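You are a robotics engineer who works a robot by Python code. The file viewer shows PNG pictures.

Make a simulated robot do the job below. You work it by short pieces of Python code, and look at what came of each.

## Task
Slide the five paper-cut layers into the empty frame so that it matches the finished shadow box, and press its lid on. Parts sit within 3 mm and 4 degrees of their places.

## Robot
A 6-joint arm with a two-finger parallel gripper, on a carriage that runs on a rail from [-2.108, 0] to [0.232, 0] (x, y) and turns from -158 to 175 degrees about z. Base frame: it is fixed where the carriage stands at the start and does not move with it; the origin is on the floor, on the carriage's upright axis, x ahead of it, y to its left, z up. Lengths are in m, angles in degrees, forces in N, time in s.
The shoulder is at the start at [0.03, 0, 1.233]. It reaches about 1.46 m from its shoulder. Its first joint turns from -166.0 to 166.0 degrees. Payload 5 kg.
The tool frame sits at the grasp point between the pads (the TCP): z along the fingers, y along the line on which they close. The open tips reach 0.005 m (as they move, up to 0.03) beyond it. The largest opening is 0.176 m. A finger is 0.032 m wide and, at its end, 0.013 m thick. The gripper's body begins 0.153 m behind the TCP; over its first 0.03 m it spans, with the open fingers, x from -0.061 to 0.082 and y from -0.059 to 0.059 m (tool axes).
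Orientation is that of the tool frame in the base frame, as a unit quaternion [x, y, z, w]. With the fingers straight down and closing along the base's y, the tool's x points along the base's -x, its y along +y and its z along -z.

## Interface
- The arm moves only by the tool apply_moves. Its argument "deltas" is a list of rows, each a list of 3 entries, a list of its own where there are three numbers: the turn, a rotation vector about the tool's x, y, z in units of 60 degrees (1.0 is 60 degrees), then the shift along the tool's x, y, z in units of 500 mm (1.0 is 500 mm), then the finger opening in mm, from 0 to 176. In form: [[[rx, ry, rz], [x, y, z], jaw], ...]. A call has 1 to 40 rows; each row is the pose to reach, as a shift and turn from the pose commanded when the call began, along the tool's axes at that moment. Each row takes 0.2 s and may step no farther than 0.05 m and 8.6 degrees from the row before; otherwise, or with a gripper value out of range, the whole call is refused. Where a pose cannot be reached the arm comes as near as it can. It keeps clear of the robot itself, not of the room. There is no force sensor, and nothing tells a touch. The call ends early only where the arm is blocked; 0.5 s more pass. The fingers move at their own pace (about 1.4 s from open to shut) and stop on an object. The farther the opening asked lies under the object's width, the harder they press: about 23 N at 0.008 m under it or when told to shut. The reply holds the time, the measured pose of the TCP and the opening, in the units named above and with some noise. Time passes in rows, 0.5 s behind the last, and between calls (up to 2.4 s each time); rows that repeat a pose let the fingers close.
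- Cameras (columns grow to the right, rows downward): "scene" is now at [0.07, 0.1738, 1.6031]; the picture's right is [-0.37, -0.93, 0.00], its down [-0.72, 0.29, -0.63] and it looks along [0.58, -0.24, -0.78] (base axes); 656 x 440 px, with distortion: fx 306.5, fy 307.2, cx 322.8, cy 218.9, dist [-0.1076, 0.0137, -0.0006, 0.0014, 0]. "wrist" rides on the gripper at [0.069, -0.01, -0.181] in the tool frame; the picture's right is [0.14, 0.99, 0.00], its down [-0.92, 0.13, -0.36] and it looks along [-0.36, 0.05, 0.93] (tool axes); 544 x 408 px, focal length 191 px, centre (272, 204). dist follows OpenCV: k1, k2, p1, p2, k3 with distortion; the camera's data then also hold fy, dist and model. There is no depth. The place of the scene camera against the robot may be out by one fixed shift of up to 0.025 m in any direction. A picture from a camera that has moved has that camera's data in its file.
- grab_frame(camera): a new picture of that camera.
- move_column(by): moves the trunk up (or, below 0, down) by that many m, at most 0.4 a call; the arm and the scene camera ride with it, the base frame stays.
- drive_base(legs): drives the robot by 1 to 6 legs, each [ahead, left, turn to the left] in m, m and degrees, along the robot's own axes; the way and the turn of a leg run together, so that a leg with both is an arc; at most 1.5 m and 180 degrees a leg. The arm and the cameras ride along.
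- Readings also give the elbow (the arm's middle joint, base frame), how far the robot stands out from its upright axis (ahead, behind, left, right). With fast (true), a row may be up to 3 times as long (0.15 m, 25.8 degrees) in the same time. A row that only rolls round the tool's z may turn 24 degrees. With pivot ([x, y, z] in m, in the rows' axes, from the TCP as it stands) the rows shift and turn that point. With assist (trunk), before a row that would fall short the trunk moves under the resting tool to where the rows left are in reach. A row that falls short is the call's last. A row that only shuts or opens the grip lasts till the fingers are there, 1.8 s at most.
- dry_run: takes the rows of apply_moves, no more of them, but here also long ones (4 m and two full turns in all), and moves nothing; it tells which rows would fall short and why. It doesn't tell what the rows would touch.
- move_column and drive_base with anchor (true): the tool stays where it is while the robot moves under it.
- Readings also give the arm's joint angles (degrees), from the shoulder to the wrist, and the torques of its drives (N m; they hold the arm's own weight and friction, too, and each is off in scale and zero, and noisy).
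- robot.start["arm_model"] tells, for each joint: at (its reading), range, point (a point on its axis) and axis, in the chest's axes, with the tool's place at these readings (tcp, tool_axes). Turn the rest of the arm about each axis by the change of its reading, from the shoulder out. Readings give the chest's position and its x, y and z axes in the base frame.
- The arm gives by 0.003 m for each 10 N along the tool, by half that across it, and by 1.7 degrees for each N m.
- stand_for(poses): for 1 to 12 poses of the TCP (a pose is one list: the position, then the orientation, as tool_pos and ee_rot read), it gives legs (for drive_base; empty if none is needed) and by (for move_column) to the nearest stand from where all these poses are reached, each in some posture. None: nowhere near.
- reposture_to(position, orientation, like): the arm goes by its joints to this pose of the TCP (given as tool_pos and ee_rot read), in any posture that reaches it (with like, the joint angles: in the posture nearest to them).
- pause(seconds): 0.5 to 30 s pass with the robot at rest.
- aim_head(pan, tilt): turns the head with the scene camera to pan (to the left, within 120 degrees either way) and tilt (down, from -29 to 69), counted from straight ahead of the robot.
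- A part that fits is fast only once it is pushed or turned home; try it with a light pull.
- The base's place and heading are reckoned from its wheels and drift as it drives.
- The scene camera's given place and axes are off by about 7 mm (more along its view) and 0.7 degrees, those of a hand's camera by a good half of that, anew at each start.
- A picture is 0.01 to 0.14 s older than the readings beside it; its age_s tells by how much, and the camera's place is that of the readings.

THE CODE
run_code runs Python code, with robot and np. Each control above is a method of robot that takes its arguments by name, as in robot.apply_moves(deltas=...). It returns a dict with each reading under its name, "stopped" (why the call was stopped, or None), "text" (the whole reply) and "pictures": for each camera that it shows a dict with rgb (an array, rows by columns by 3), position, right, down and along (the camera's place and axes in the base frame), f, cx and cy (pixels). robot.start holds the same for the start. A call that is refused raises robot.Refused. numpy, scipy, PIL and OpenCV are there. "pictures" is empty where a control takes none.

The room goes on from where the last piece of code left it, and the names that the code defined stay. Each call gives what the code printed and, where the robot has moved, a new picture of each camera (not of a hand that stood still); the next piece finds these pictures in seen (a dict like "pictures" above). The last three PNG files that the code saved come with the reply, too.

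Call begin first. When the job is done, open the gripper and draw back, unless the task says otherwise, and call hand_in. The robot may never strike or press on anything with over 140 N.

Request:
begin()

```text
The code runs in /workdir/runs/start0.
t: 0.0
tool_pos: [0.7495, 0.1146, 1.1072]
ee_rot: [-0.001, 1.0, -0.001, 0.0]
gripper_width: 0.1761
joint angles: [-9.0, 31.8, 0.0, 106.5, 0.0, 41.7, 9.0]
joint torques: [3.64, -53.88, -4.9, -18.06, -0.1, 0.16, -0.55]
elbow: [0.4041, 0.0619, 1.7606]
trunk travel left (down, up): [-0.2, 0.15]
robot x, y, heading: [-0.0001, 0.0017, -0.1]
stands out: [0.811, 2.338, 0.347, 0.247]
chest position: [-0.0003, -0.0001, 1.2338]
chest axes: [[1.0, 0.0, 0.0], [0.0, 1.0, 0.0], [0.0, 0.0, 1.0]]
head pan, tilt: [-21.9, 50.9]
at 0 s; pictures: scene, wrist
```

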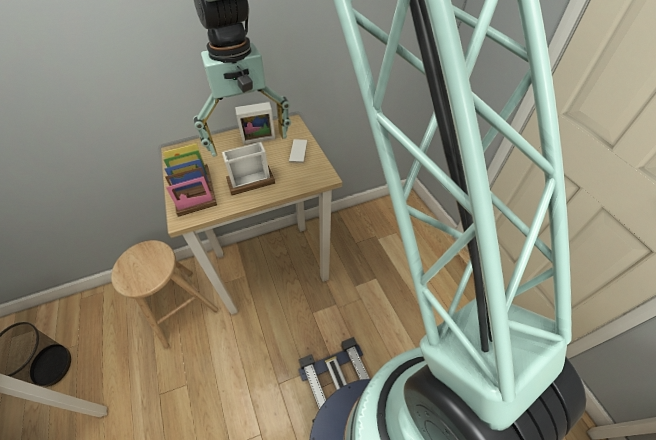

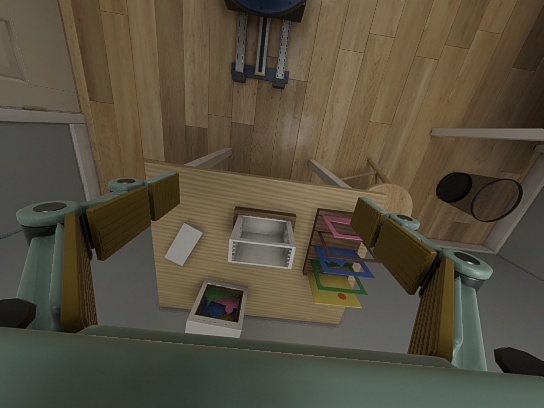

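```python
import pprint
s=robot.start
for k,v in s.items():
    if k=='pictures':
        for c,p in v.items():
            print(c,{a:(b if a!='rgb' else b.shape) for a,b in p.items()})
    else: print(k, v)
from PIL import Image
def crop(p,box,sc,name):
    im=Image.fromarray(p['rgb'] if isinstance(p,dict) else p).crop(box)
    im=im.resize((int(im.width*sc),int(im.height*sc)),Image.BICUBIC); im.save(name)
crop(s['pictures']['scene'],(150,90,350,240),6,'a.png')
crop(s['pictures']['wrist'],(140,150,400,350),5,'b.png')
```

```text
stopped None
text t: 0.0
tool_pos: [0.7495, 0.1146, 1.1072]
ee_rot: [-0.001, 1.0, -0.001, 0.0]
gripper_width: 0.1761
joint angles: [-9.0, 31.8, 0.0, 106.5, 0.0, 41.7, 9.0]
joint torques: [3.64, -53.88, -4.9, -18.06, -0.1, 0.16, -0.55]
elbow: [0.4041, 0.0619, 1.7606]
trunk travel left (down, up): [-0.2, 0.15]
robot x, y, heading: [-0.0001, 0.0017, -0.1]
stands out: [0.811, 2.338, 0.347, 0.247]
chest position: [-0.0003, -0.0001, 1.2338]
chest axes: [[1.0, 0.0, 0.0], [0.0, 1.0, 0.0], [0.0, 0.0, 1.0]]
head pan, tilt: [-21.9, 50.9]
t 0.0
tool_pos [0.7495, 0.1146, 1.1072]
ee_rot [-0.001, 1.0, -0.001, 0.0]
gripper_width 0.1761
joint angles [-9.0, 31.8, 0.0, 106.5, 0.0, 41.7, 9.0]
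joint torques [3.64, -53.88, -4.9, -18.06, -0.1, 0.16, -0.55]
elbow [0.4041, 0.0619, 1.7606]
trunk travel left (down, up) [-0.2, 0.15]
robot x, y, heading [-0.0001, 0.0017, -0.1]
stands out [0.811, 2.338, 0.347, 0.247]
chest position [-0.0003, -0.0001, 1.2338]
chest axes [[1.0, 0.0, 0.0], [0.0, 1.0, 0.0], [0.0, 0.0, 1.0]]
head pan, tilt [-21.9, 50.9]
scene {'position': array([0.07  , 0.1738, 1.6031]), 'right': array([-0.3737, -0.9275,  0.    ]), 'down': array([-0.7202,  0.2902, -0.6301]), 'along': array([ 0.5845, -0.2355, -0.7765]), 'f': 306.5, 'cx': 322.8, 'cy': 218.9, 'fy': 307.2, 'dist': array([-0.1076,  0.0137, -0.0006,  0.0014,  0.    ]), 'model': 'radial', 'age_s': 0.035, 'rgb': (440, 656, 3)}
wrist {'position': array([0.68  , 0.1048, 1.2884]), 'right': array([-0.1378,  0.9905,  0.    ]), 'down': array([0.9234, 0.1284, 0.3619]), 'along': array([ 0.3584,  0.0499, -0.9322]), 'f': 190.9, 'cx': 272.0, 'cy': 204.0, 'age_s': 0.045, 'rgb': (408, 544, 3)}
arm_model {'at': [-9.03, 31.82, 0.0, 106.51, -0.01, 41.67, 9.04], 'range': [[-164.0, 164.0], [-84.0, 118.0], [0.0, 0.0], [2.0, 147.0], [-164.0, 164.0], [-115.0, 115.0], [-172.0, 172.0]], 'point': [[0.03, 0.0, -0.178], [0.03, 0.0, 0.0], [0.1315, 0.0161, 0.1656], [0.406, 0.0598, 0.5282], [0.5381, 0.0808, 0.4457], [0.7481, 0.1142, 0.2068], [0.7481, 0.1142, 0.1368]], 'axis': [[0.0, 0.0, -1.0], [-0.157, 0.9876, 0.0], [0.0, 0.0, 0.0], [-0.157, 0.9876, 0.0], [0.6566, 0.1044, -0.747], [-0.1571, 0.9876, -0.0001], [0.0001, -0.0001, -1.0]], 'slides': [False, False, False, False, False, False, False], 'tcp': [0.7481, 0.1142, -0.1262], 'tool_axes': [[-1.0, 0.0, -0.0001], [0.0, 1.0, -0.0001], [0.0001, -0.0001, -1.0]]}
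at 0 s; pictures: a.png, b.png
```

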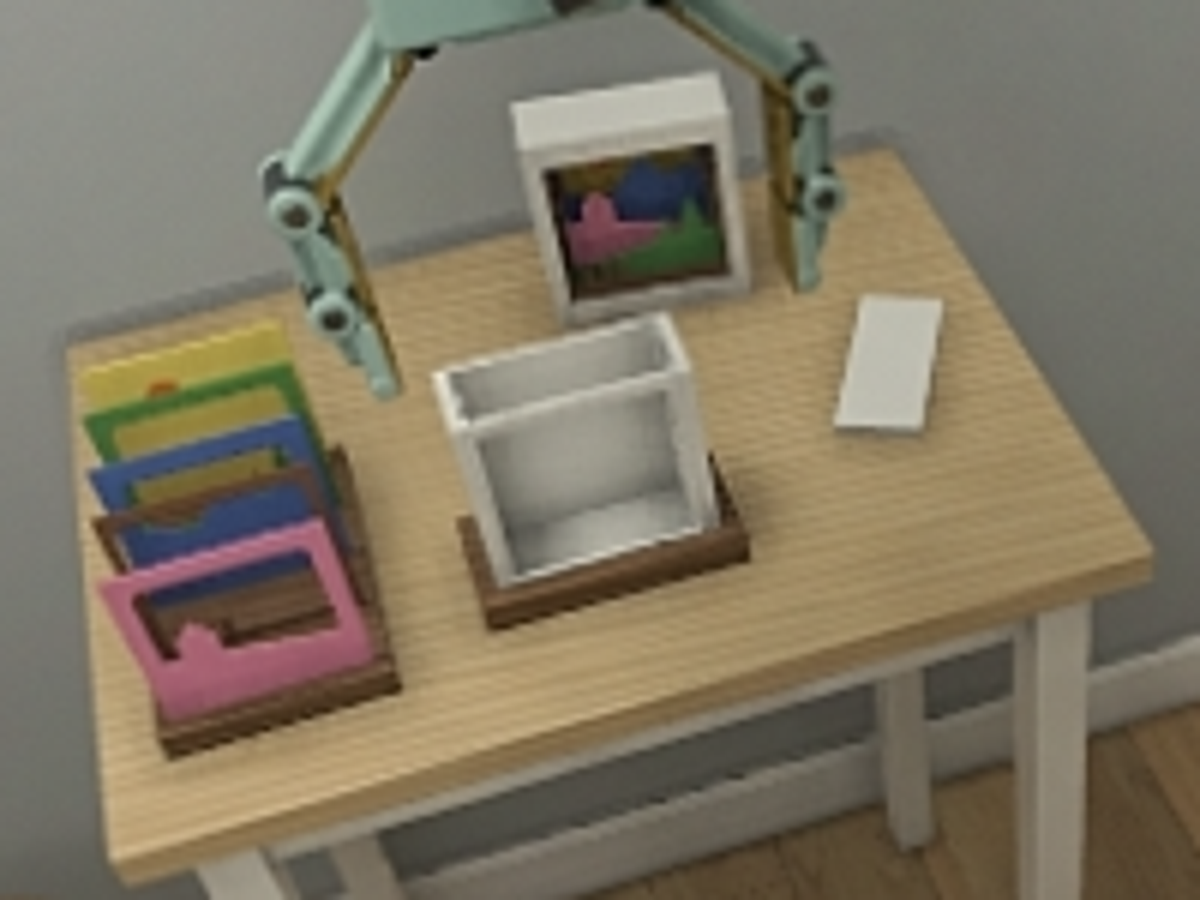

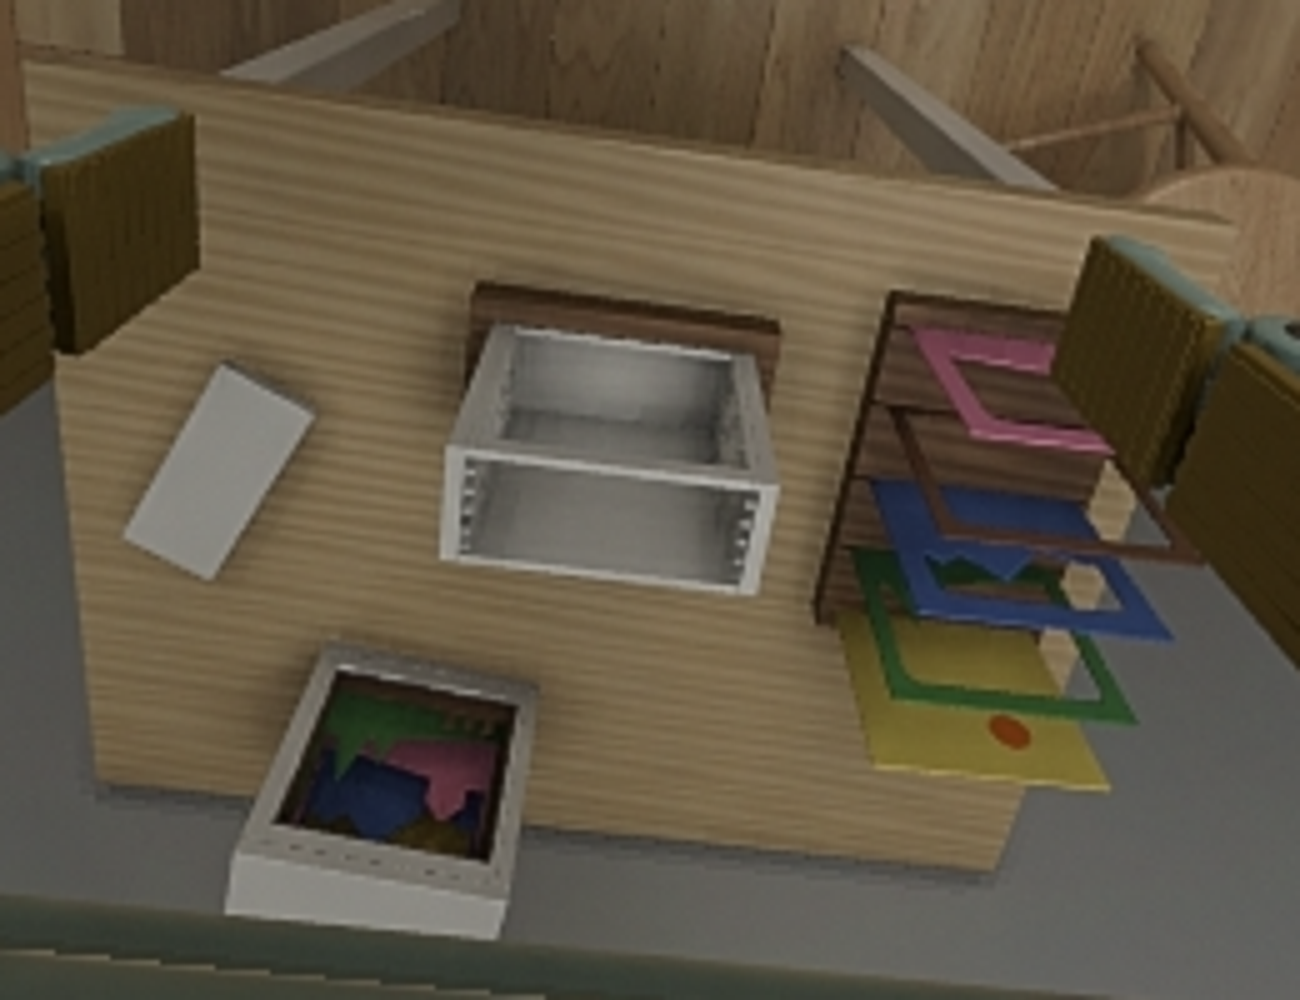

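```python
import cv2, pickle
from scipy.spatial.transform import Rotation as Rot
from scipy.optimize import least_squares
from PIL import ImageDraw
np.set_printoptions(precision=4,suppress=True,linewidth=160)
def camR(p): return np.array([p['right'],p['down'],p['along']]).T
def ray(p,uv):
    u,v=uv
    if 'dist' in p and p.get('dist') is not None:
        K=np.array([[p['f'],0,p['cx']],[0,p.get('fy',p['f']),p['cy']],[0,0,1.]])
        x,y=cv2.undistortPoints(np.array([[[u,v]]],float),K,np.array(p['dist'],float))[0,0]
    else: x,y=(u-p['cx'])/p['f'],(v-p['cy'])/p['f']
    d=camR(p)@np.array([x,y,1.]); return np.array(p['position']),d/np.linalg.norm(d)
def proj(p,X):
    X=np.atleast_2d(X); c=(X-np.array(p['position']))@camR(p)
    x=c[:,0]/c[:,2]; y=c[:,1]/c[:,2]
    if 'dist' in p and p.get('dist') is not None:
        k1,k2,p1,p2,k3=p['dist']; r2=x*x+y*y; g=1+k1*r2+k2*r2**2+k3*r2**3
        x,y=x*g+2*p1*x*y+p2*(r2+2*x*x), y*g+p1*(r2+2*y*y)+2*p2*x*y
    return np.stack([p['f']*x+p['cx'],p.get('fy',p['f'])*y+p['cy']],1)
def tri(obs):
    A=np.zeros((3,3));b=np.zeros(3)
    for p,uv in obs:
        o,d=ray(p,uv);M=np.eye(3)-np.outer(d,d);A+=M;b+=M@o
    X=np.linalg.solve(A,b)
    return X,[float(np.linalg.norm(proj(p,X)[0]-uv)) for p,uv in obs]
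def onz(p,uv,z):
    o,d=ray(p,uv);return o+d*(z-o[2])/d[2]
S=s['pictures']['scene'];W=s['pictures']['wrist']
sc=lambda x,y:(150+x/6-.5,90+y/6-.5); wc=lambda x,y:(140+x/5-.5,150+y/5-.5)
for n,a,b in [('table FR',(1152,552),(22,58)),('table FL',(112,862),(1232,222)),('table BL',(68,345),(997,872)),('table BR',(893,150),(97,782)),
 ('frame top FL',(458,430),(778,485)),('frame top FR',(692,372),(446,445)),('frame top BL',(433,374),(758,594)),('frame top BR',(666,312),(441,558)),
 ('lid1',(863,295),(212,581)),('lid2',(943,298),(124,538)),('lid3',(922,430),(223,364)),('lid4',(836,425),(315,415)),
 ('yellow TL',(83,373),(1110,789)),('yellow TR',(280,320),(873,766)),('green TL',(83,416),(1138,723)),('green TR',(293,364),(893,698)),
 ('blue TL',(88,470),(1175,638)),('blue TR',(301,417),(918,613)),('brown TL',(93,520),(1205,562)),('brown TR',(312,465),(945,535)),('pink TR',(322,519),(975,435)),
 ('ref TFL',(521,153),(505,900)),('ref TFR',(729,113),(235,852))]:
    print(n,*tri([(S,sc(*a)),(W,wc(*b))]))
```

```text
table FR [ 0.7913 -0.1896  0.8257] [0.13811996488465741, 0.25561883103236616]
table FL [0.7956 0.426  0.813 ] [1.253546899235557, 1.6223800554722214]
table BL [1.284  0.4294 0.8147] [1.0119327468698371, 1.4069240062144142]
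table BR [ 1.2515 -0.1823  0.8362] [0.12481868369728688, 0.2452041697588029]
frame top FL [0.8879 0.1805 0.9654] [0.17356721446262932, 0.2644552582165278]
frame top FR [0.8881 0.0495 0.9642] [0.41804335223720857, 0.7036385046880608]
frame top BL [0.9463 0.1842 0.9608] [0.5756655484009614, 0.8971851567591056]
frame top BR [0.9358 0.0514 0.9721] [0.2810656589434799, 0.4638691786928358]
lid1 [ 1.0697 -0.099   0.8491] [0.27819150718754115, 0.4738259985092835]
lid2 [ 1.051  -0.1495  0.8447] [0.4008975688441445, 0.7016514439931739]
lid3 [ 0.9371 -0.0941  0.8368] [0.17966346799239497, 0.30082947557930906]
lid4 [ 0.959  -0.0443  0.8401] [0.06898450413638481, 0.1191252557573424]
yellow TL [1.0542 0.3803 0.9441] [0.7558463369947236, 1.223939900742282]
yellow TR [1.056  0.2623 0.9439] [0.9346463815301317, 1.4734529245466828]
green TL [1.012  0.3814 0.9439] [0.9962067457775656, 1.6028431414776552]
green TR [1.0095 0.2604 0.9455] [0.5320798448466009, 0.8271436209483637]
blue TL [0.9577 0.3796 0.947 ] [1.0245458785183594, 1.6460062691616564]
blue TR [0.9614 0.2617 0.9434] [0.632656518861622, 0.973803348687146]
brown TL [0.9159 0.3794 0.9459] [0.9571665259781771, 1.52854184701405]
brown TR [0.9162 0.2615 0.9452] [0.2780233860710374, 0.42019793154812524]
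pink TR [0.8644 0.2608 0.949 ] [0.5437673014032062, 0.8427488668027883]
ref TFL [1.1423 0.0937 0.9651] [0.7719517182577582, 1.1819762244295284]
ref TFR [ 1.0926 -0.0291  0.9901] [0.46309050955711195, 0.9720309209637056]
at 0 s; pictures: none, as the robot has not moved
```

```python
Rdown=np.array([[-1,0,0],[0,1,0],[0,0,-1.]])
def Rz(a): return Rot.from_euler('z',a,degrees=True).as_matrix()
def Ry(a): return Rot.from_euler('y',a,degrees=True).as_matrix()
def Rx(a): return Rot.from_euler('x',a,degrees=True).as_matrix()
st={'p':np.array(s['tool_pos']),'R':Rdown.copy(),'jaw':176.,'last':s}
def meas(r=None):
    r=r or st['last']; return np.array(r['tool_pos']),Rot.from_quat(r['ee_rot']).as_matrix()
def mkrows(p,R,jaw,step=0.035,astep=6.,hold=0):
    p0,R0=st['p'],st['R']
    d=R0.T@(np.array(p)-p0); rv=Rot.from_matrix(R0.T@R).as_rotvec(degrees=True)
    n=max(1,int(np.ceil(np.linalg.norm(d)/step)),int(np.ceil(np.linalg.norm(rv)/astep)))
    rows=[[list(map(float,rv*i/n/60)),list(map(float,d*i/n/.5)),float(jaw)] for i in range(1,n+1)]
    return rows+[rows[-1]]*hold
def goto(p=None,R=None,jaw=None,step=0.035,astep=6.,hold=0,q=False):
    p=st['p'].copy() if p is None else np.array(p,float); R=st['R'] if R is None else R; jaw=st['jaw'] if jaw is None else jaw
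    rows=mkrows(p,R,jaw,step,astep,hold)
    if len(rows)>40:
        Rm=st['R']@Rot.from_rotvec(Rot.from_matrix(st['R'].T@R).as_rotvec()/2).as_matrix()
        r=goto((st['p']+p)/2,Rm,jaw,step,astep,0,True)
        if r['stopped']: return r
        return goto(p,R,jaw,step,astep,hold,q)
    r=robot.apply_moves(deltas=rows); st['last']=r; st['jaw']=jaw
    mp,mR=meas(r)
    if r['stopped']:
        print('STOPPED',r['stopped'],r['text']); st['p'],st['R']=mp,mR
    else: st['p'],st['R']=p,R
    if not q: print('t',r['t'],'pos',mp,'err mm',np.round((mp-p)*1000,1),'rot err',np.round(Rot.from_matrix(mR@R.T).as_rotvec(degrees=True),2),'w',r['gripper_width'])
    return r
shots={}
def shot(name,cam='wrist'):
    r=robot.grab_frame(camera=cam); p=dict(r['pictures'][cam])
    p['r']={k:v for k,v in r.items() if k!='pictures'}; shots[name]=p; return p
def view(p,box,sc,name,gain=1.0):
    a=np.clip(p['rgb'].astype(float)*gain,0,255).astype(np.uint8); crop(a,box,sc,name)
R=Rz(-15)@Ry(-25)@Rdown
print(R[:,2])
goto([1.01,0.07,1.02],R)
p=shot('ref1'); print({k:v for k,v in p.items() if k!='rgb'})
view(p,(170,120,400,330),5,'a.png',1.5)
```

```text
[ 0.4082 -0.1094 -0.9063]
t 2.1 pos [1.0087 0.0689 1.0193] err mm [-1.3 -1.1 -0.7] rot err [0.08 0.65 0.16] w 0.1761
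{'position': array([0.8727, 0.0963, 1.1566]), 'right': array([ 0.1322,  0.9894, -0.0589]), 'down': array([ 0.7013, -0.0514,  0.7111]), 'along': array([ 0.7005, -0.1353, -0.7007]), 'f': 190.9, 'cx': 272.0, 'cy': 204.0, 'age_s': 0.042, 'r': {'stopped': None, 'text': 'taken', 'taken': ''}}
at 2 s; pictures: scene, wrist, a.png
```

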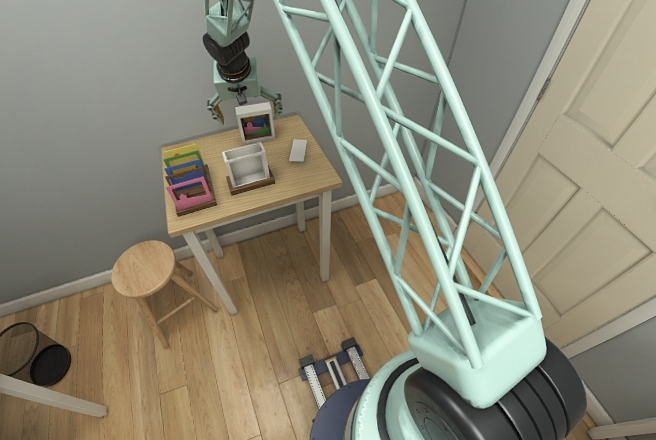

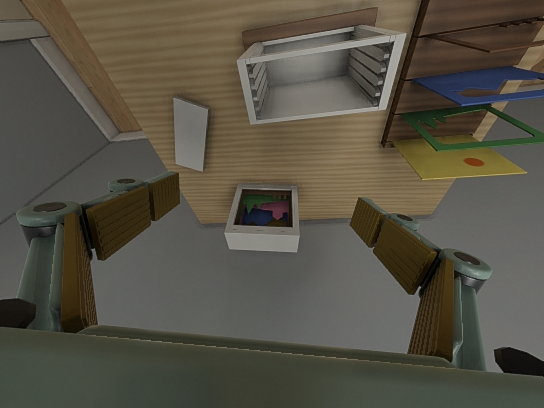

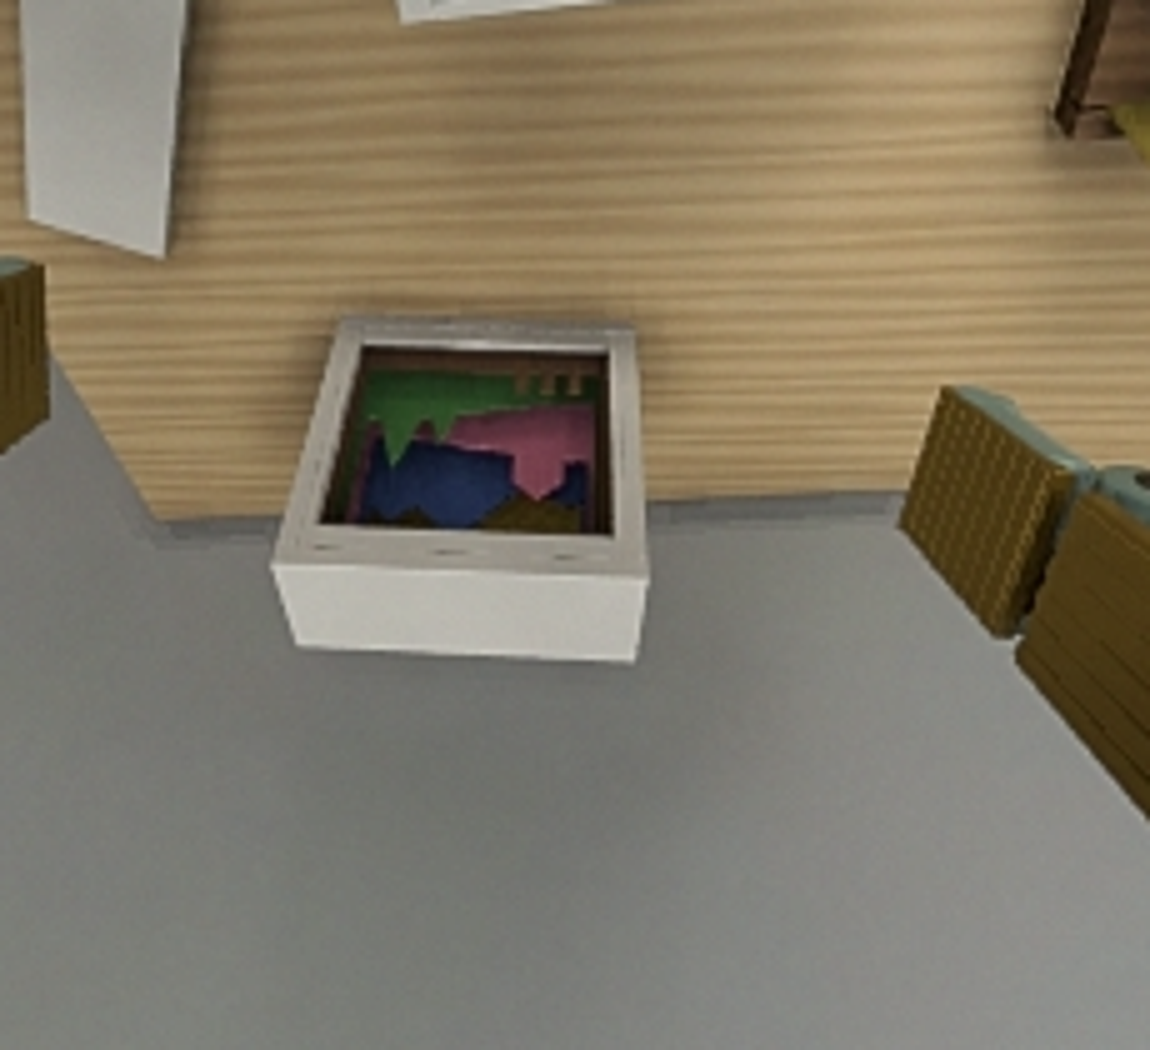

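```python
P=shots['ref1']; c=lambda x,y:(170+x/5-.5,120+y/5-.5)
for n,a,b in [('ref TFL',(505,900),(649,578)),('ref TFR',(235,852),(273,565)),('ref TBL',(498,938),(636,661)),('ref TBR',(226,914),(296,645)),('ref BFL',(538,690),(635,327)),('ref BFR',(328,648),(340,317)),('lid1',(212,581),(165,258)),('lid2',(124,538),(28,217))]:
    print(n,*tri([(W,wc(*a)),(P,c(*b))]))
view(P,(220,0,544,200),4,'a.png',1.3)
print(st['last']['text'])
```

```text
ref TFL [0.9988 0.0957 1.0656] [0.7493747216561503, 1.3291261179185572]
ref TFR [ 1.1619 -0.0503  0.9389] [0.2468307542455766, 0.2383969758789265]
ref TBL [0.9373 0.0959 1.1181] [0.832207117121729, 2.82430808595916]
ref TBR [ 1.207  -0.0542  0.9438] [1.5204060597802564, 1.5667993253910084]
ref BFL [1.147  0.093  0.8257] [0.6510413798458595, 0.9206838508280404]
ref BFR [ 1.1385 -0.0413  0.8169] [0.44743617125149926, 0.5459267402001412]
lid1 [ 1.1042 -0.1158  0.8085] [0.2872679888554589, 0.3440267800314889]
lid2 [ 1.0723 -0.1629  0.8168] [0.2671317748097888, 0.3199082148348855]
t: 2.1
tool_pos: [1.0087, 0.0689, 1.0193]
ee_rot: [0.126, 0.969, -0.028, 0.209]
gripper_width: 0.1761
joint angles: [-7.1, 47.0, 0.0, 91.3, -25.6, 21.0, 44.2]
joint torques: [3.51, -66.61, -5.67, -20.09, 0.42, -0.31, -0.99]
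elbow: [0.5316, 0.0625, 1.6421]
joints allow a turn about the tool's z of: [120.0, -220.0]
trunk travel left (down, up): [-0.2, 0.15]
robot x, y, heading: [-0.0001, 0.0017, -0.1]
stands out: [1.05, 2.338, 0.347, 0.247]
chest position: [-0.0006, -0.0001, 1.2338]
chest axes: [[1.0, 0.0, 0.0003], [0.0, 1.0, 0.0], [-0.0003, 0.0, 1.0]]
head pan, tilt: [-21.9, 50.9]
at 2 s; pictures: a.png
```

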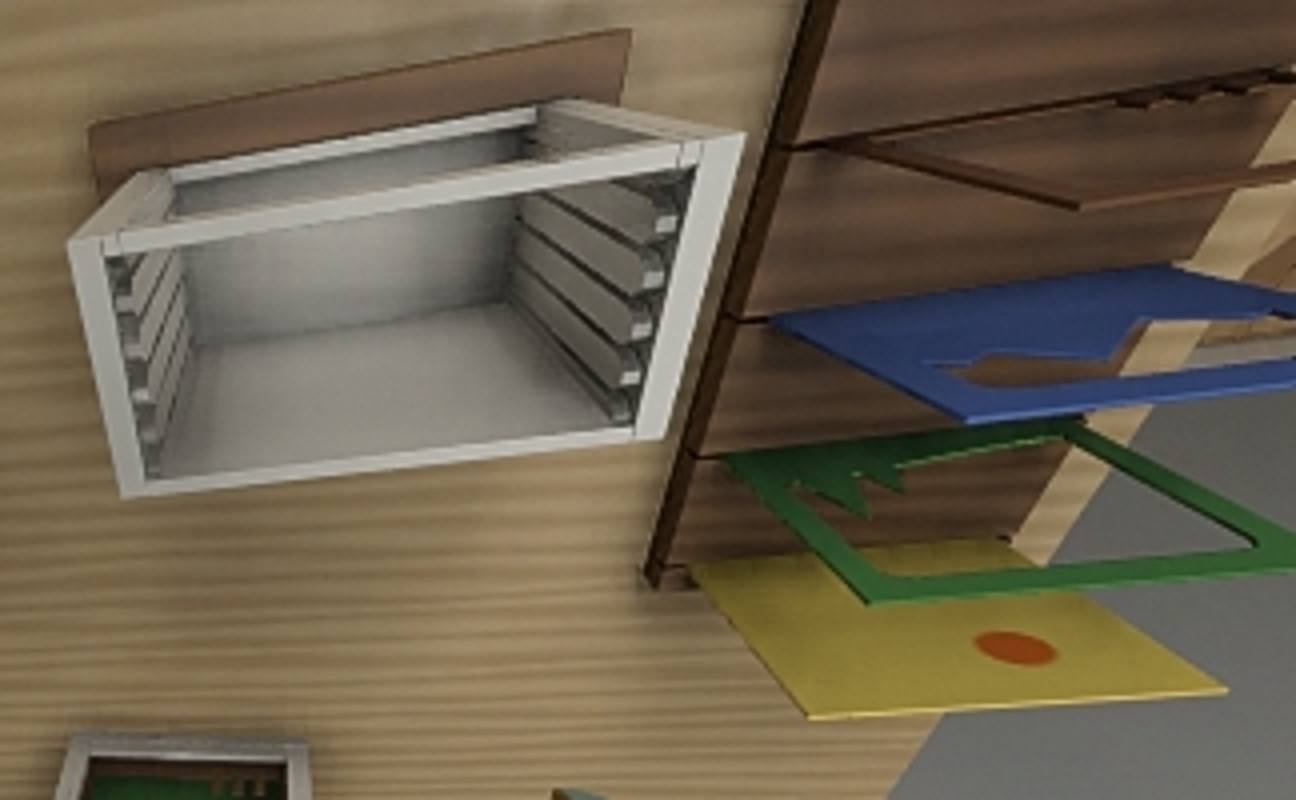

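```python
def virt(p,name,center=None,fov=30,size=900,up=(0,0,1),gain=1.0,along=None,gamma=1.0):
    o=np.array(p['position']); a=np.array(center)-o if along is None else np.array(along,float); a=a/np.linalg.norm(a)
    r=np.cross(a,up); r/=np.linalg.norm(r); d=np.cross(a,r)
    f=size/2/np.tan(np.radians(fov/2)); u,v=np.meshgrid(np.arange(size)-size/2,np.arange(size)-size/2)
    X=o+(a+u[...,None]/f*r+v[...,None]/f*d).reshape(-1,3)
    uv=proj(p,X).reshape(size,size,2).astype(np.float32)
    im=cv2.remap(p['rgb'],uv[...,0],uv[...,1],cv2.INTER_CUBIC)
    im=np.clip(255*(im/255.*gain)**gamma,0,255).astype(np.uint8)
    if name: Image.fromarray(im).save(name)
    return im
goto([1.05,-0.01,1.03],Rz(0)@Ry(-55)@Rdown)
goto([1.08,-0.02,0.98])
p=shot('ref2'); print(p['position'])
virt(p,'a.png',[1.15,0.025,0.885],40,gamma=0.6)
```

```text
t 4.8 pos [1.0363 0.0128 1.0272] err mm [-13.7  22.8  -2.8] rot err [ 0.84  9.05 -4.6 ] w 0.1761
t 5.7 pos [1.0538 0.0047 0.9825] err mm [-26.2  24.7   2.5] rot err [ 0.5   9.26 -5.18] w 0.1761
[0.8771 0.0108 1.0591]
at 6 s; pictures: scene, wrist, a.png
```

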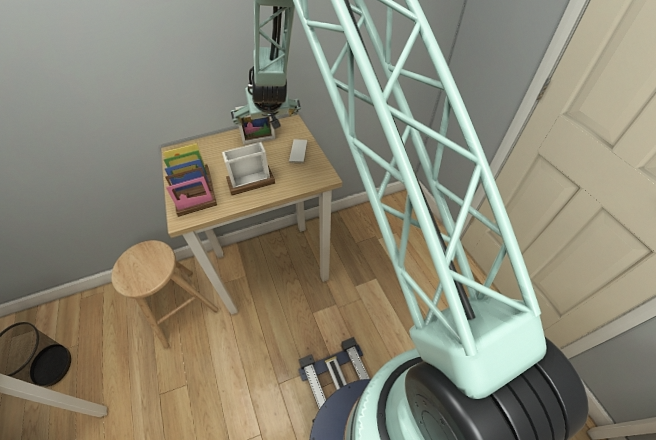

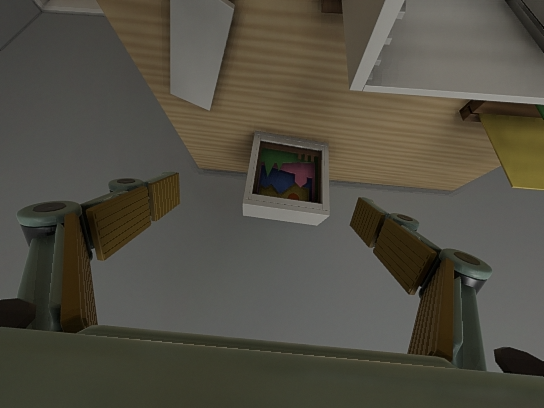

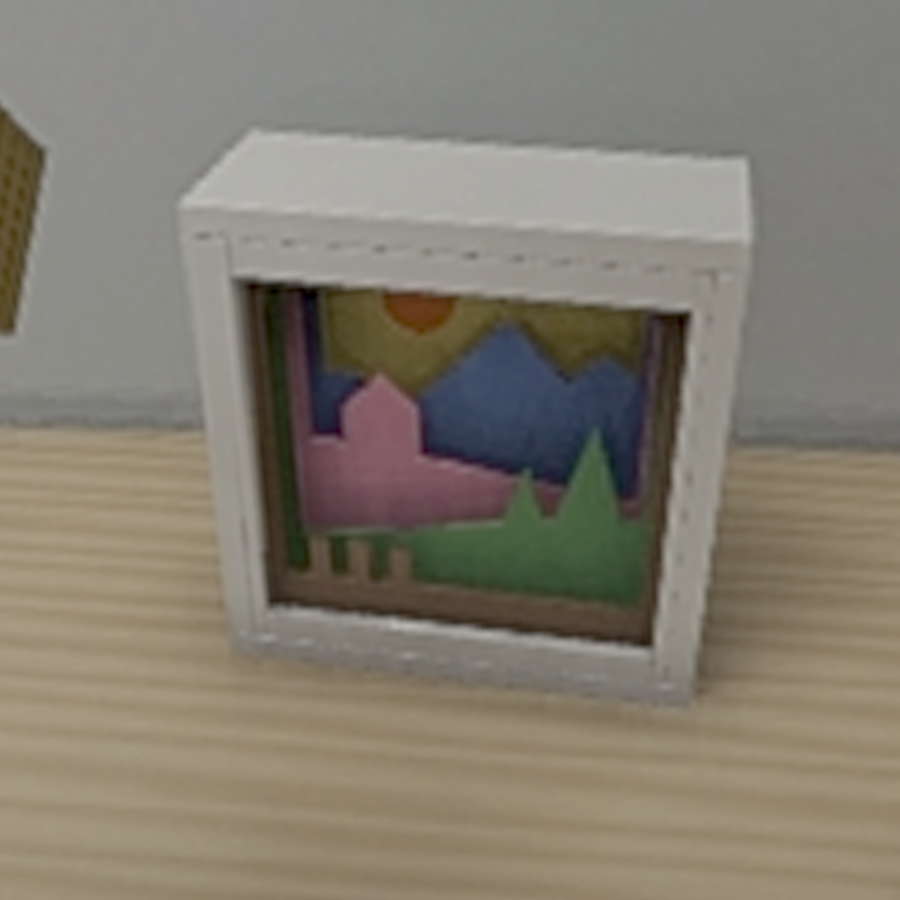

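```python
print(st['last']['text']); print(st['last'].keys())
```

```text
t: 5.7
tool_pos: [1.0538, 0.0047, 0.9825]
ee_rot: [0.042, 0.92, -0.017, 0.388]
gripper_width: 0.1761
joint angles: [-1.9, 50.6, 0.0, 101.9, -164.1, 18.7, 169.9]
joint torques: [4.02, -67.24, -5.49, -16.14, -0.16, 2.46, -0.49]
elbow: [0.5587, 0.0184, 1.6095]
out of reach, approached as far as the arm can: row 2 (row 2: joint 4 at its end (1 is at the shoulder); short by 0.01 m and 1.0 degrees)
joints allow a turn about the tool's z of: [0.0, -340.0]
trunk travel left (down, up): [-0.2, 0.15]
robot x, y, heading: [-0.0002, 0.0017, -0.1]
stands out: [1.078, 2.337, 0.347, 0.247]
chest position: [-0.0006, -0.0001, 1.2339]
chest axes: [[1.0, 0.0001, 0.0002], [-0.0001, 1.0, 0.0], [-0.0002, 0.0, 1.0]]
head pan, tilt: [-21.9, 50.9]
dict_keys(['stopped', 'text', 't', 'tool_pos', 'ee_rot', 'gripper_width', 'joint angles', 'joint torques', 'elbow', 'out of reach, approached as far as the arm can', "joints allow a turn about the tool's z of", 'trunk travel left (down, up)', 'robot x, y, heading', 'stands out', 'chest position', 'chest axes', 'head pan, tilt', 'pictures'])
at 6 s; pictures: none, as the robot has not moved
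```

```python
def sync(r=None):
    if r is not None: st['last']=r
    st['p'],st['R']=meas()
def goto(p=None,R=None,jaw=None,step=0.035,astep=6.,hold=0,q=False):
    p=st['p'].copy() if p is None else np.array(p,float); R=st['R'] if R is None else R; jaw=st['jaw'] if jaw is None else jaw
    rows=mkrows(p,R,jaw,step,astep,hold)
    if len(rows)>40:
        Rm=st['R']@Rot.from_rotvec(Rot.from_matrix(st['R'].T@R).as_rotvec()/2).as_matrix()
        goto((st['p']+p)/2,Rm,jaw,step,astep,0,True)
        return goto(p,R,jaw,step,astep,hold,q)
    r=robot.apply_moves(deltas=rows); st['last']=r; st['jaw']=jaw
    mp,mR=meas(r)
    if r['stopped'] or any('out of reach' in k for k in r):
        print(r['text']); sync(); raise RuntimeError('move fell short / stopped: %s'%r['stopped'])
    st['p'],st['R']=p,R
    if not q: print('t',r['t'],'pos',mp,'err mm',np.round((mp-p)*1000,1),'rot err',np.round(Rot.from_matrix(mR@R.T).as_rotvec(degrees=True),2),'w',r['gripper_width'],'q',r['joint angles'])
    return r
sync()
print(robot.dry_run(deltas=mkrows(st['p']+[-0.03,0,0.16],st['R'],176))['text'])
```

```text
every row is in reach
at 6 s; pictures: scene, wrist
```

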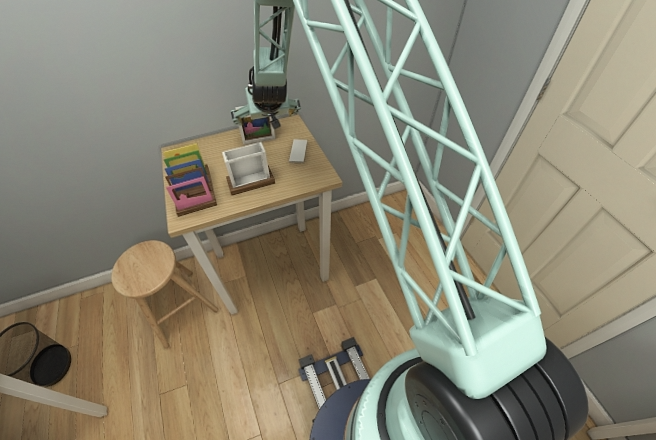

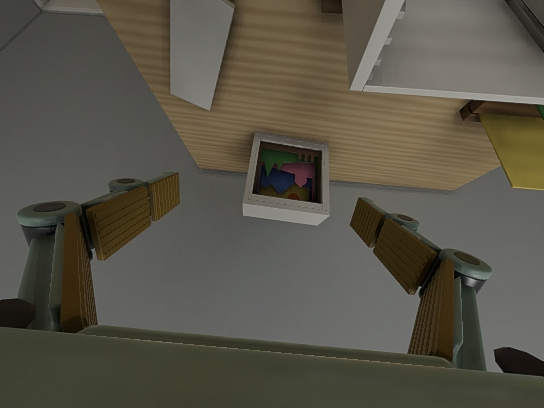

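```python
goto(st['p']+[-0.03,0,0.16])
print(robot.dry_run(deltas=mkrows(st['p']+[-0.15,0,0.03],st['R'],176))['text'])
try:
    r=robot.reposture_to(position=[0.85,0.11,1.17],orientation=[0,1,0,0],like=[-9,35,0,100,0,42,9]); sync(r); print(r['text'])
    st['p']=np.array([0.85,0.11,1.17]); st['R']=Rdown.copy()
except robot.Refused as e: print(e)
```

```text
t 7.1 pos [1.0234 0.0061 1.1418] err mm [-0.4  1.4 -0.7] rot err [0.   0.04 0.  ] w 0.1755 q [-2.1, 37.8, 0.0, 104.4, -145.9, 9.2, 151.3]
every row is in reach
t: 12.9
tool_pos: [0.8499, 0.111, 1.1702]
ee_rot: [0.0, 1.0, -0.003, 0.0]
gripper_width: 0.1762
joint angles: [-7.8, 35.7, 0.0, 89.0, -0.4, 55.3, 8.1]
joint torques: [4.88, -59.07, -4.94, -21.18, -0.53, 0.18, -0.36]
elbow: [0.4394, 0.0574, 1.7339]
trunk travel left (down, up): [-0.2, 0.15]
robot x, y, heading: [-0.0001, 0.0017, -0.1]
stands out: [0.911, 2.338, 0.347, 0.247]
chest position: [-0.0005, 0.0, 1.2338]
chest axes: [[1.0, 0.0, 0.0001], [0.0, 1.0, -0.0001], [-0.0001, 0.0001, 1.0]]
head pan, tilt: [-21.9, 50.9]
at 13 s; pictures: scene, wrist
```

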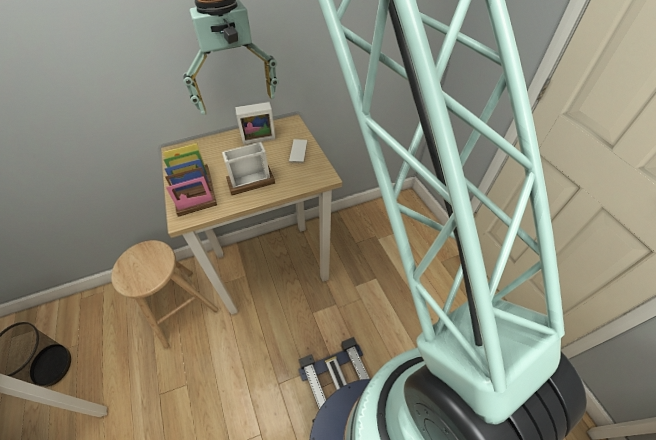

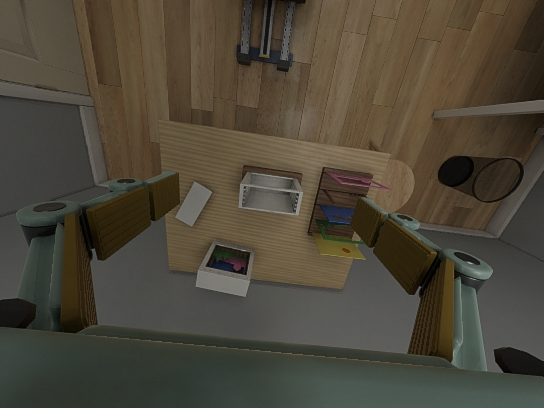

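```python
r=robot.drive_base(legs=[[0.18,0,0]],anchor=True); print(r['text'])
r=robot.move_column(by=-0.12,anchor=True); print(r['text'])
r=robot.aim_head(pan=-3,tilt=40); print(r['text']); sync(r)
```

```text
t: 17.1
tool_pos: [0.8497, 0.1101, 1.1704]
ee_rot: [0.002, 1.0, -0.001, 0.0]
gripper_width: 0.1762
joint angles: [-9.8, 22.9, 0.0, 113.6, -0.1, 43.5, 10.0]
joint torques: [4.68, -44.28, -4.98, -17.94, -0.16, 0.5, -0.56]
elbow: [0.5002, 0.0507, 1.8125]
trunk travel left (down, up): [-0.2, 0.15]
robot x, y, heading: [0.1808, -0.0005, -0.2]
stands out: [0.734, 2.517, 0.347, 0.247]
chest position: [0.1778, 0.0006, 1.233]
chest axes: [[1.0, -0.0015, 0.0002], [0.0015, 1.0, 0.0], [-0.0002, 0.0, 1.0]]
head pan, tilt: [-21.9, 50.9]
t: 19.5
tool_pos: [0.8502, 0.1103, 1.1707]
ee_rot: [0.002, 1.0, -0.001, 0.0]
gripper_width: 0.1762
joint angles: [-9.8, 17.0, 0.0, 106.3, -0.1, 56.9, 10.0]
joint torques: [3.13, -40.89, -4.73, -20.5, 0.09, 0.24, -0.6]
elbow: [0.4386, 0.0393, 1.7229]
trunk travel left (down, up): [-0.08, 0.27]
robot x, y, heading: [0.1808, -0.0005, -0.2]
stands out: [0.732, 2.517, 0.347, 0.247]
chest position: [0.1797, 0.0001, 1.1146]
chest axes: [[1.0, -0.0015, 0.0], [0.0015, 1.0, 0.0], [0.0, 0.0, 1.0]]
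head pan, tilt: [-21.9, 50.9]
t: 20.7
tool_pos: [0.8501, 0.1103, 1.1704]
ee_rot: [0.002, 1.0, -0.001, 0.0]
gripper_width: 0.1762
joint angles: [-9.8, 17.0, 0.0, 106.3, -0.1, 56.9, 10.0]
joint torques: [2.84, -41.7, -4.94, -20.35, 0.03, 0.39, -0.55]
elbow: [0.4398, 0.0393, 1.7203]
trunk travel left (down, up): [-0.08, 0.27]
robot x, y, heading: [0.1808, -0.0005, -0.2]
stands out: [0.732, 2.517, 0.342, 0.247]
chest position: [0.1796, 0.0001, 1.1146]
chest axes: [[1.0, -0.0015, 0.0], [0.0015, 1.0, 0.0], [0.0, 0.0, 1.0]]
head pan, tilt: [-3.0, 40.0]
at 21 s; pictures: scene, wrist
```

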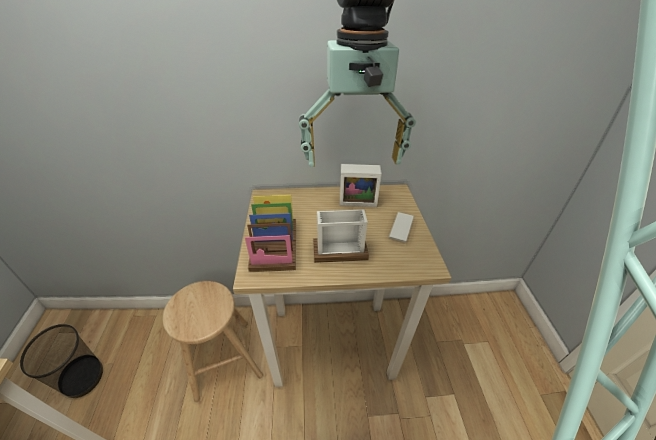

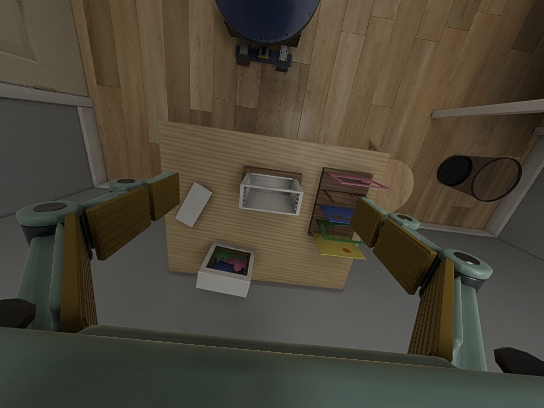

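```python
def shot(name,cam='wrist'):
    r=robot.grab_frame(camera=cam); p=dict(r['pictures'][cam])
    p['tp'],p['tR']=meas(); p['cp'],p['cR']=st['p'].copy(),st['R'].copy(); p['w']=st['last']['gripper_width']; shots[name]=p; return p
def RY(a): return Rz(a)@Rdown
goto([0.93,0.116,1.03],RY(0)); shot('f0')
goto([0.985,0.125,1.02],RY(0)); shot('f1')
goto([0.915,0.116,1.02],RY(90)); shot('f2')
goto([0.915,0.18,1.02],RY(90)); shot('f3')
goto([0.915,0.116,1.02],RY(-90)); shot('f4')
goto([0.915,0.05,1.02],RY(-90)); shot('f5')
ims=[virt(shots['f%d'%i],None,[0.915,0.116,0.965],44,600,up=(1,0,0),gamma=0.8) for i in range(6)]
Image.fromarray(np.vstack([np.hstack(ims[:3]),np.hstack(ims[3:])])).save('a.png')
for i in range(6):
    p=shots['f%d'%i]; print(p['tR'].T@(p['position']-p['tp']), Rot.from_matrix(p['tR'].T@camR(p)).as_rotvec(degrees=True))
```

```text
t 22.2 pos [0.9297 0.1144 1.0292] err mm [-0.3 -1.6 -0.8] rot err [-0.11  0.57 -0.23] w 0.1762 q [-9.1, 29.9, 0.0, 104.0, -0.1, 46.8, 9.3]
t 23.0 pos [0.9855 0.1247 1.0209] err mm [ 0.5 -0.3  0.9] rot err [-0.11  0.69 -0.23] w 0.1762 q [-9.2, 34.4, 0.0, 96.4, -0.1, 49.9, 9.4]
t 26.4 pos [0.9148 0.1144 1.0198] err mm [-0.2 -1.6 -0.2] rot err [ 0.08 -0.08  0.32] w 0.1762 q [-9.3, 29.1, 0.0, 107.1, 0.1, 43.7, -81.2]
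t 27.3 pos [0.9138 0.1791 1.0209] err mm [-1.2 -0.9  0.9] rot err [-0.32 -0.16 -0.08] w 0.1762 q [-14.6, 30.1, 0.0, 105.1, -0.6, 44.9, -75.1]
t 33.7 pos [0.9142 0.1141 1.0177] err mm [-0.8 -1.9 -2.3] rot err [ 0.24  0.24 -0.16] w 0.1762 q [-9.2, 29.3, 0.0, 106.9, 0.4, 44.0, 99.1]
t 34.5 pos [0.9148 0.0497 1.0202] err mm [-0.2 -0.3  0.2] rot err [ 0.73  0.08 -0.  ] w 0.1762 q [-3.7, 28.7, 0.0, 107.9, 1.1, 43.5, 92.8]
[ 0.0685 -0.0102 -0.1825] [-17.5316 -15.3021  81.0199]
[ 0.0693 -0.0103 -0.1801] [-17.439  -15.3634  80.9643]
[ 0.0692 -0.0088 -0.1814] [-17.3913 -15.2211  81.0479]
[ 0.0679 -0.0123 -0.1809] [-17.5643 -15.0252  80.9997]
[ 0.0705 -0.0095 -0.184 ] [-17.6552 -15.1643  81.0351]
[ 0.0688 -0.0091 -0.1815] [-17.4625 -15.245   81.0576]
at 34 s; pictures: scene, wrist, a.png
```

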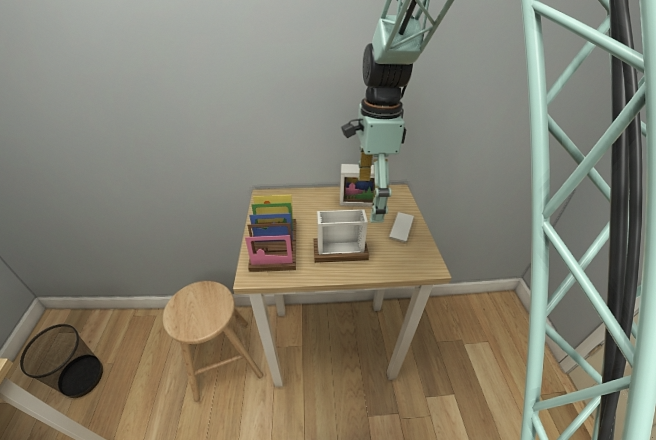

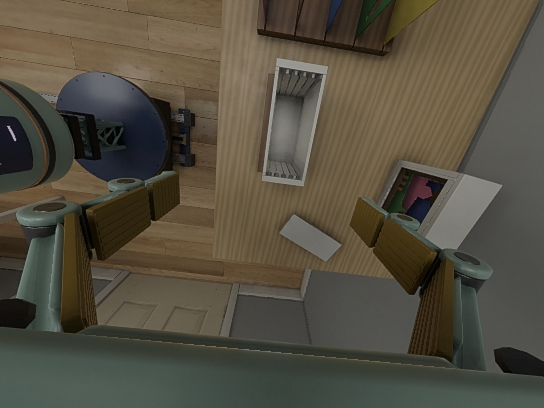

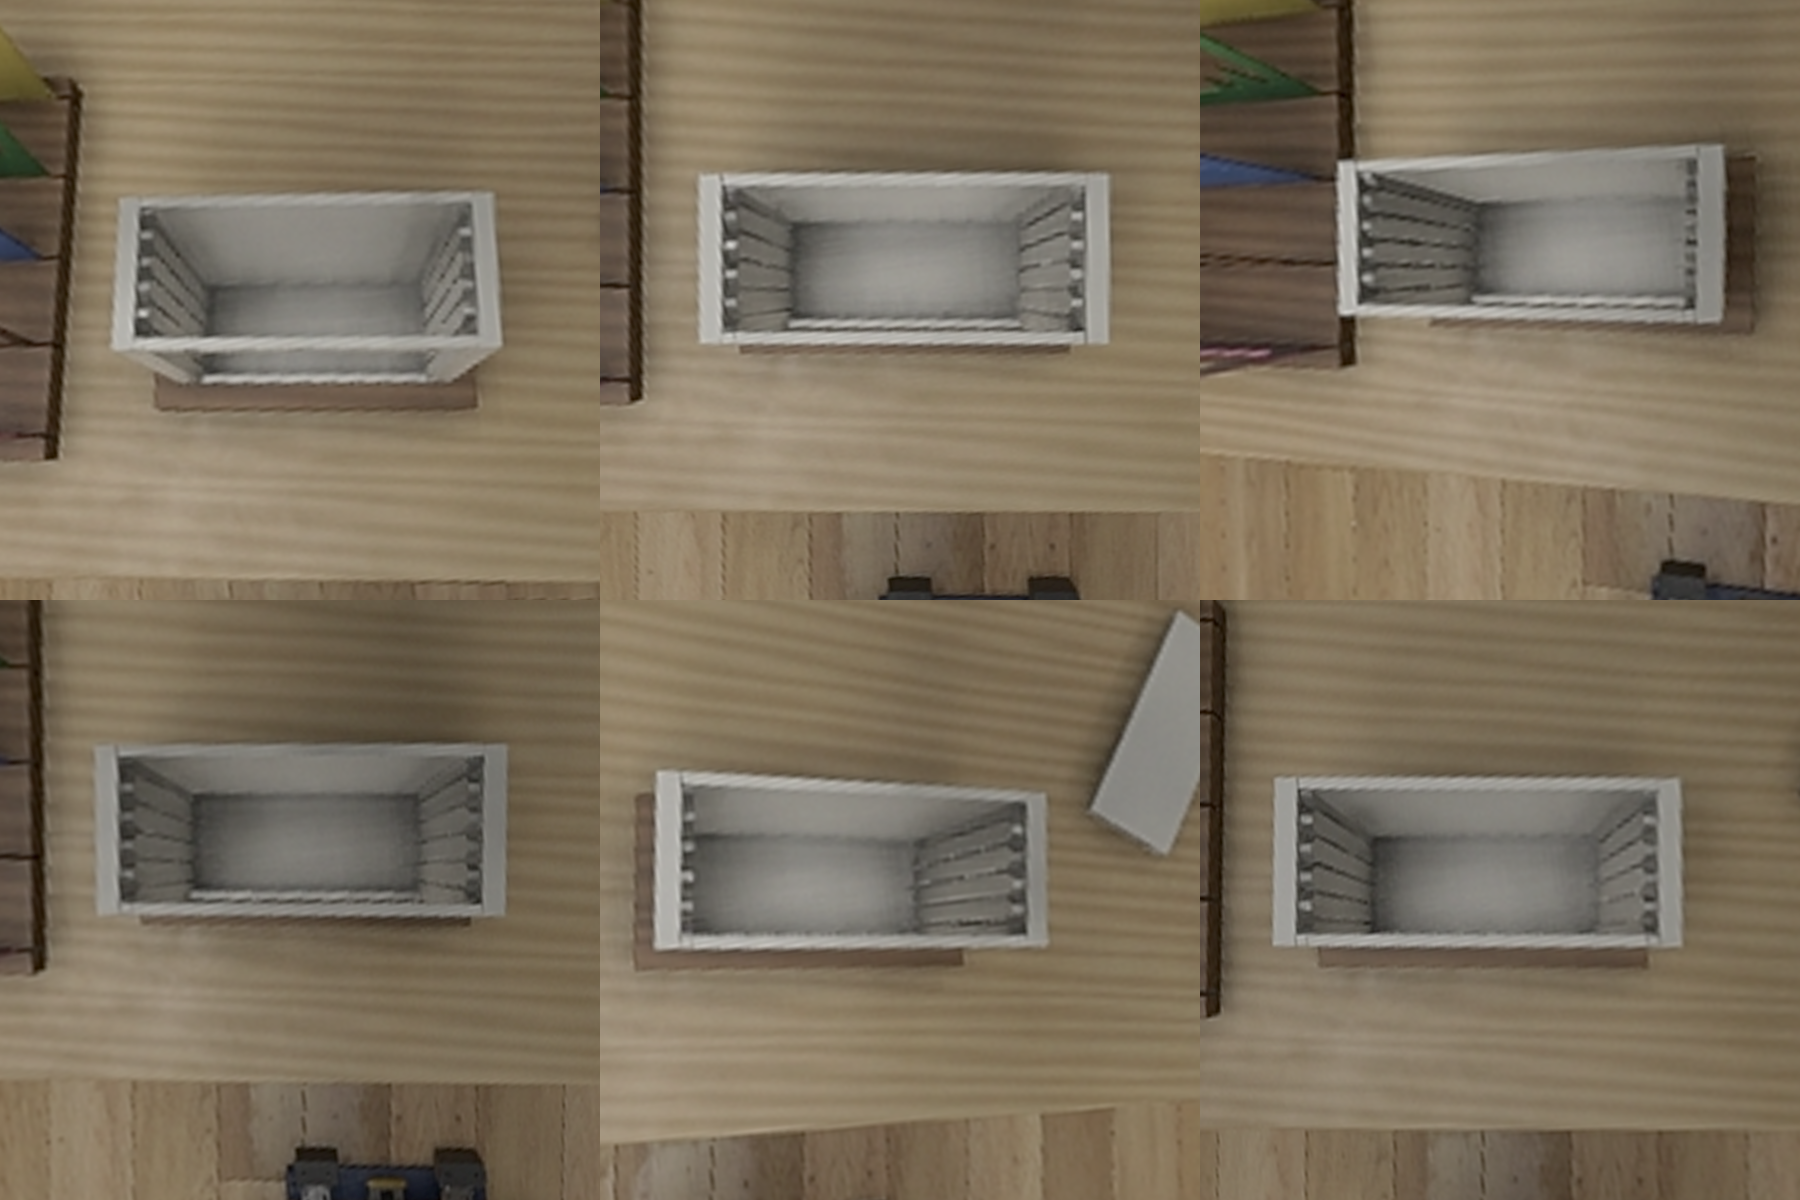

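```python
goto([0.915,0.05,0.96]); shot('f6')
goto([0.915,0.05,0.90]); p=shot('f7')
for i in range(4):
    q=shot('f7_%d'%i); print(q['position'],q['along'],q['age_s'])
virt(p,'a.png',None,75,1200,up=(1,0,0),along=(0,0,-1),gamma=0.8)
```

```text
t 35.4 pos [0.9152 0.0498 0.9586] err mm [ 0.2 -0.2 -1.4] rot err [ 0.16  0.32 -0.  ] w 0.1762 q [-4.0, 32.6, 0.0, 110.1, 0.3, 37.6, 93.6]
t 36.2 pos [0.9149 0.0495 0.8991] err mm [-0.1 -0.5 -0.9] rot err [ 0.16  0.32 -0.  ] w 0.1762 q [-4.0, 36.7, 0.0, 111.7, 0.4, 31.9, 93.6]
[0.9064 0.1168 1.0808] [ 0.0442 -0.3571 -0.933 ] 0.026
[0.9064 0.1168 1.0808] [ 0.0442 -0.3571 -0.933 ] 0.026
[0.9064 0.1168 1.0808] [ 0.0442 -0.3571 -0.933 ] 0.026
[0.9064 0.1168 1.0808] [ 0.0442 -0.3571 -0.933 ] 0.026
at 36 s; pictures: scene, wrist, a.png
```

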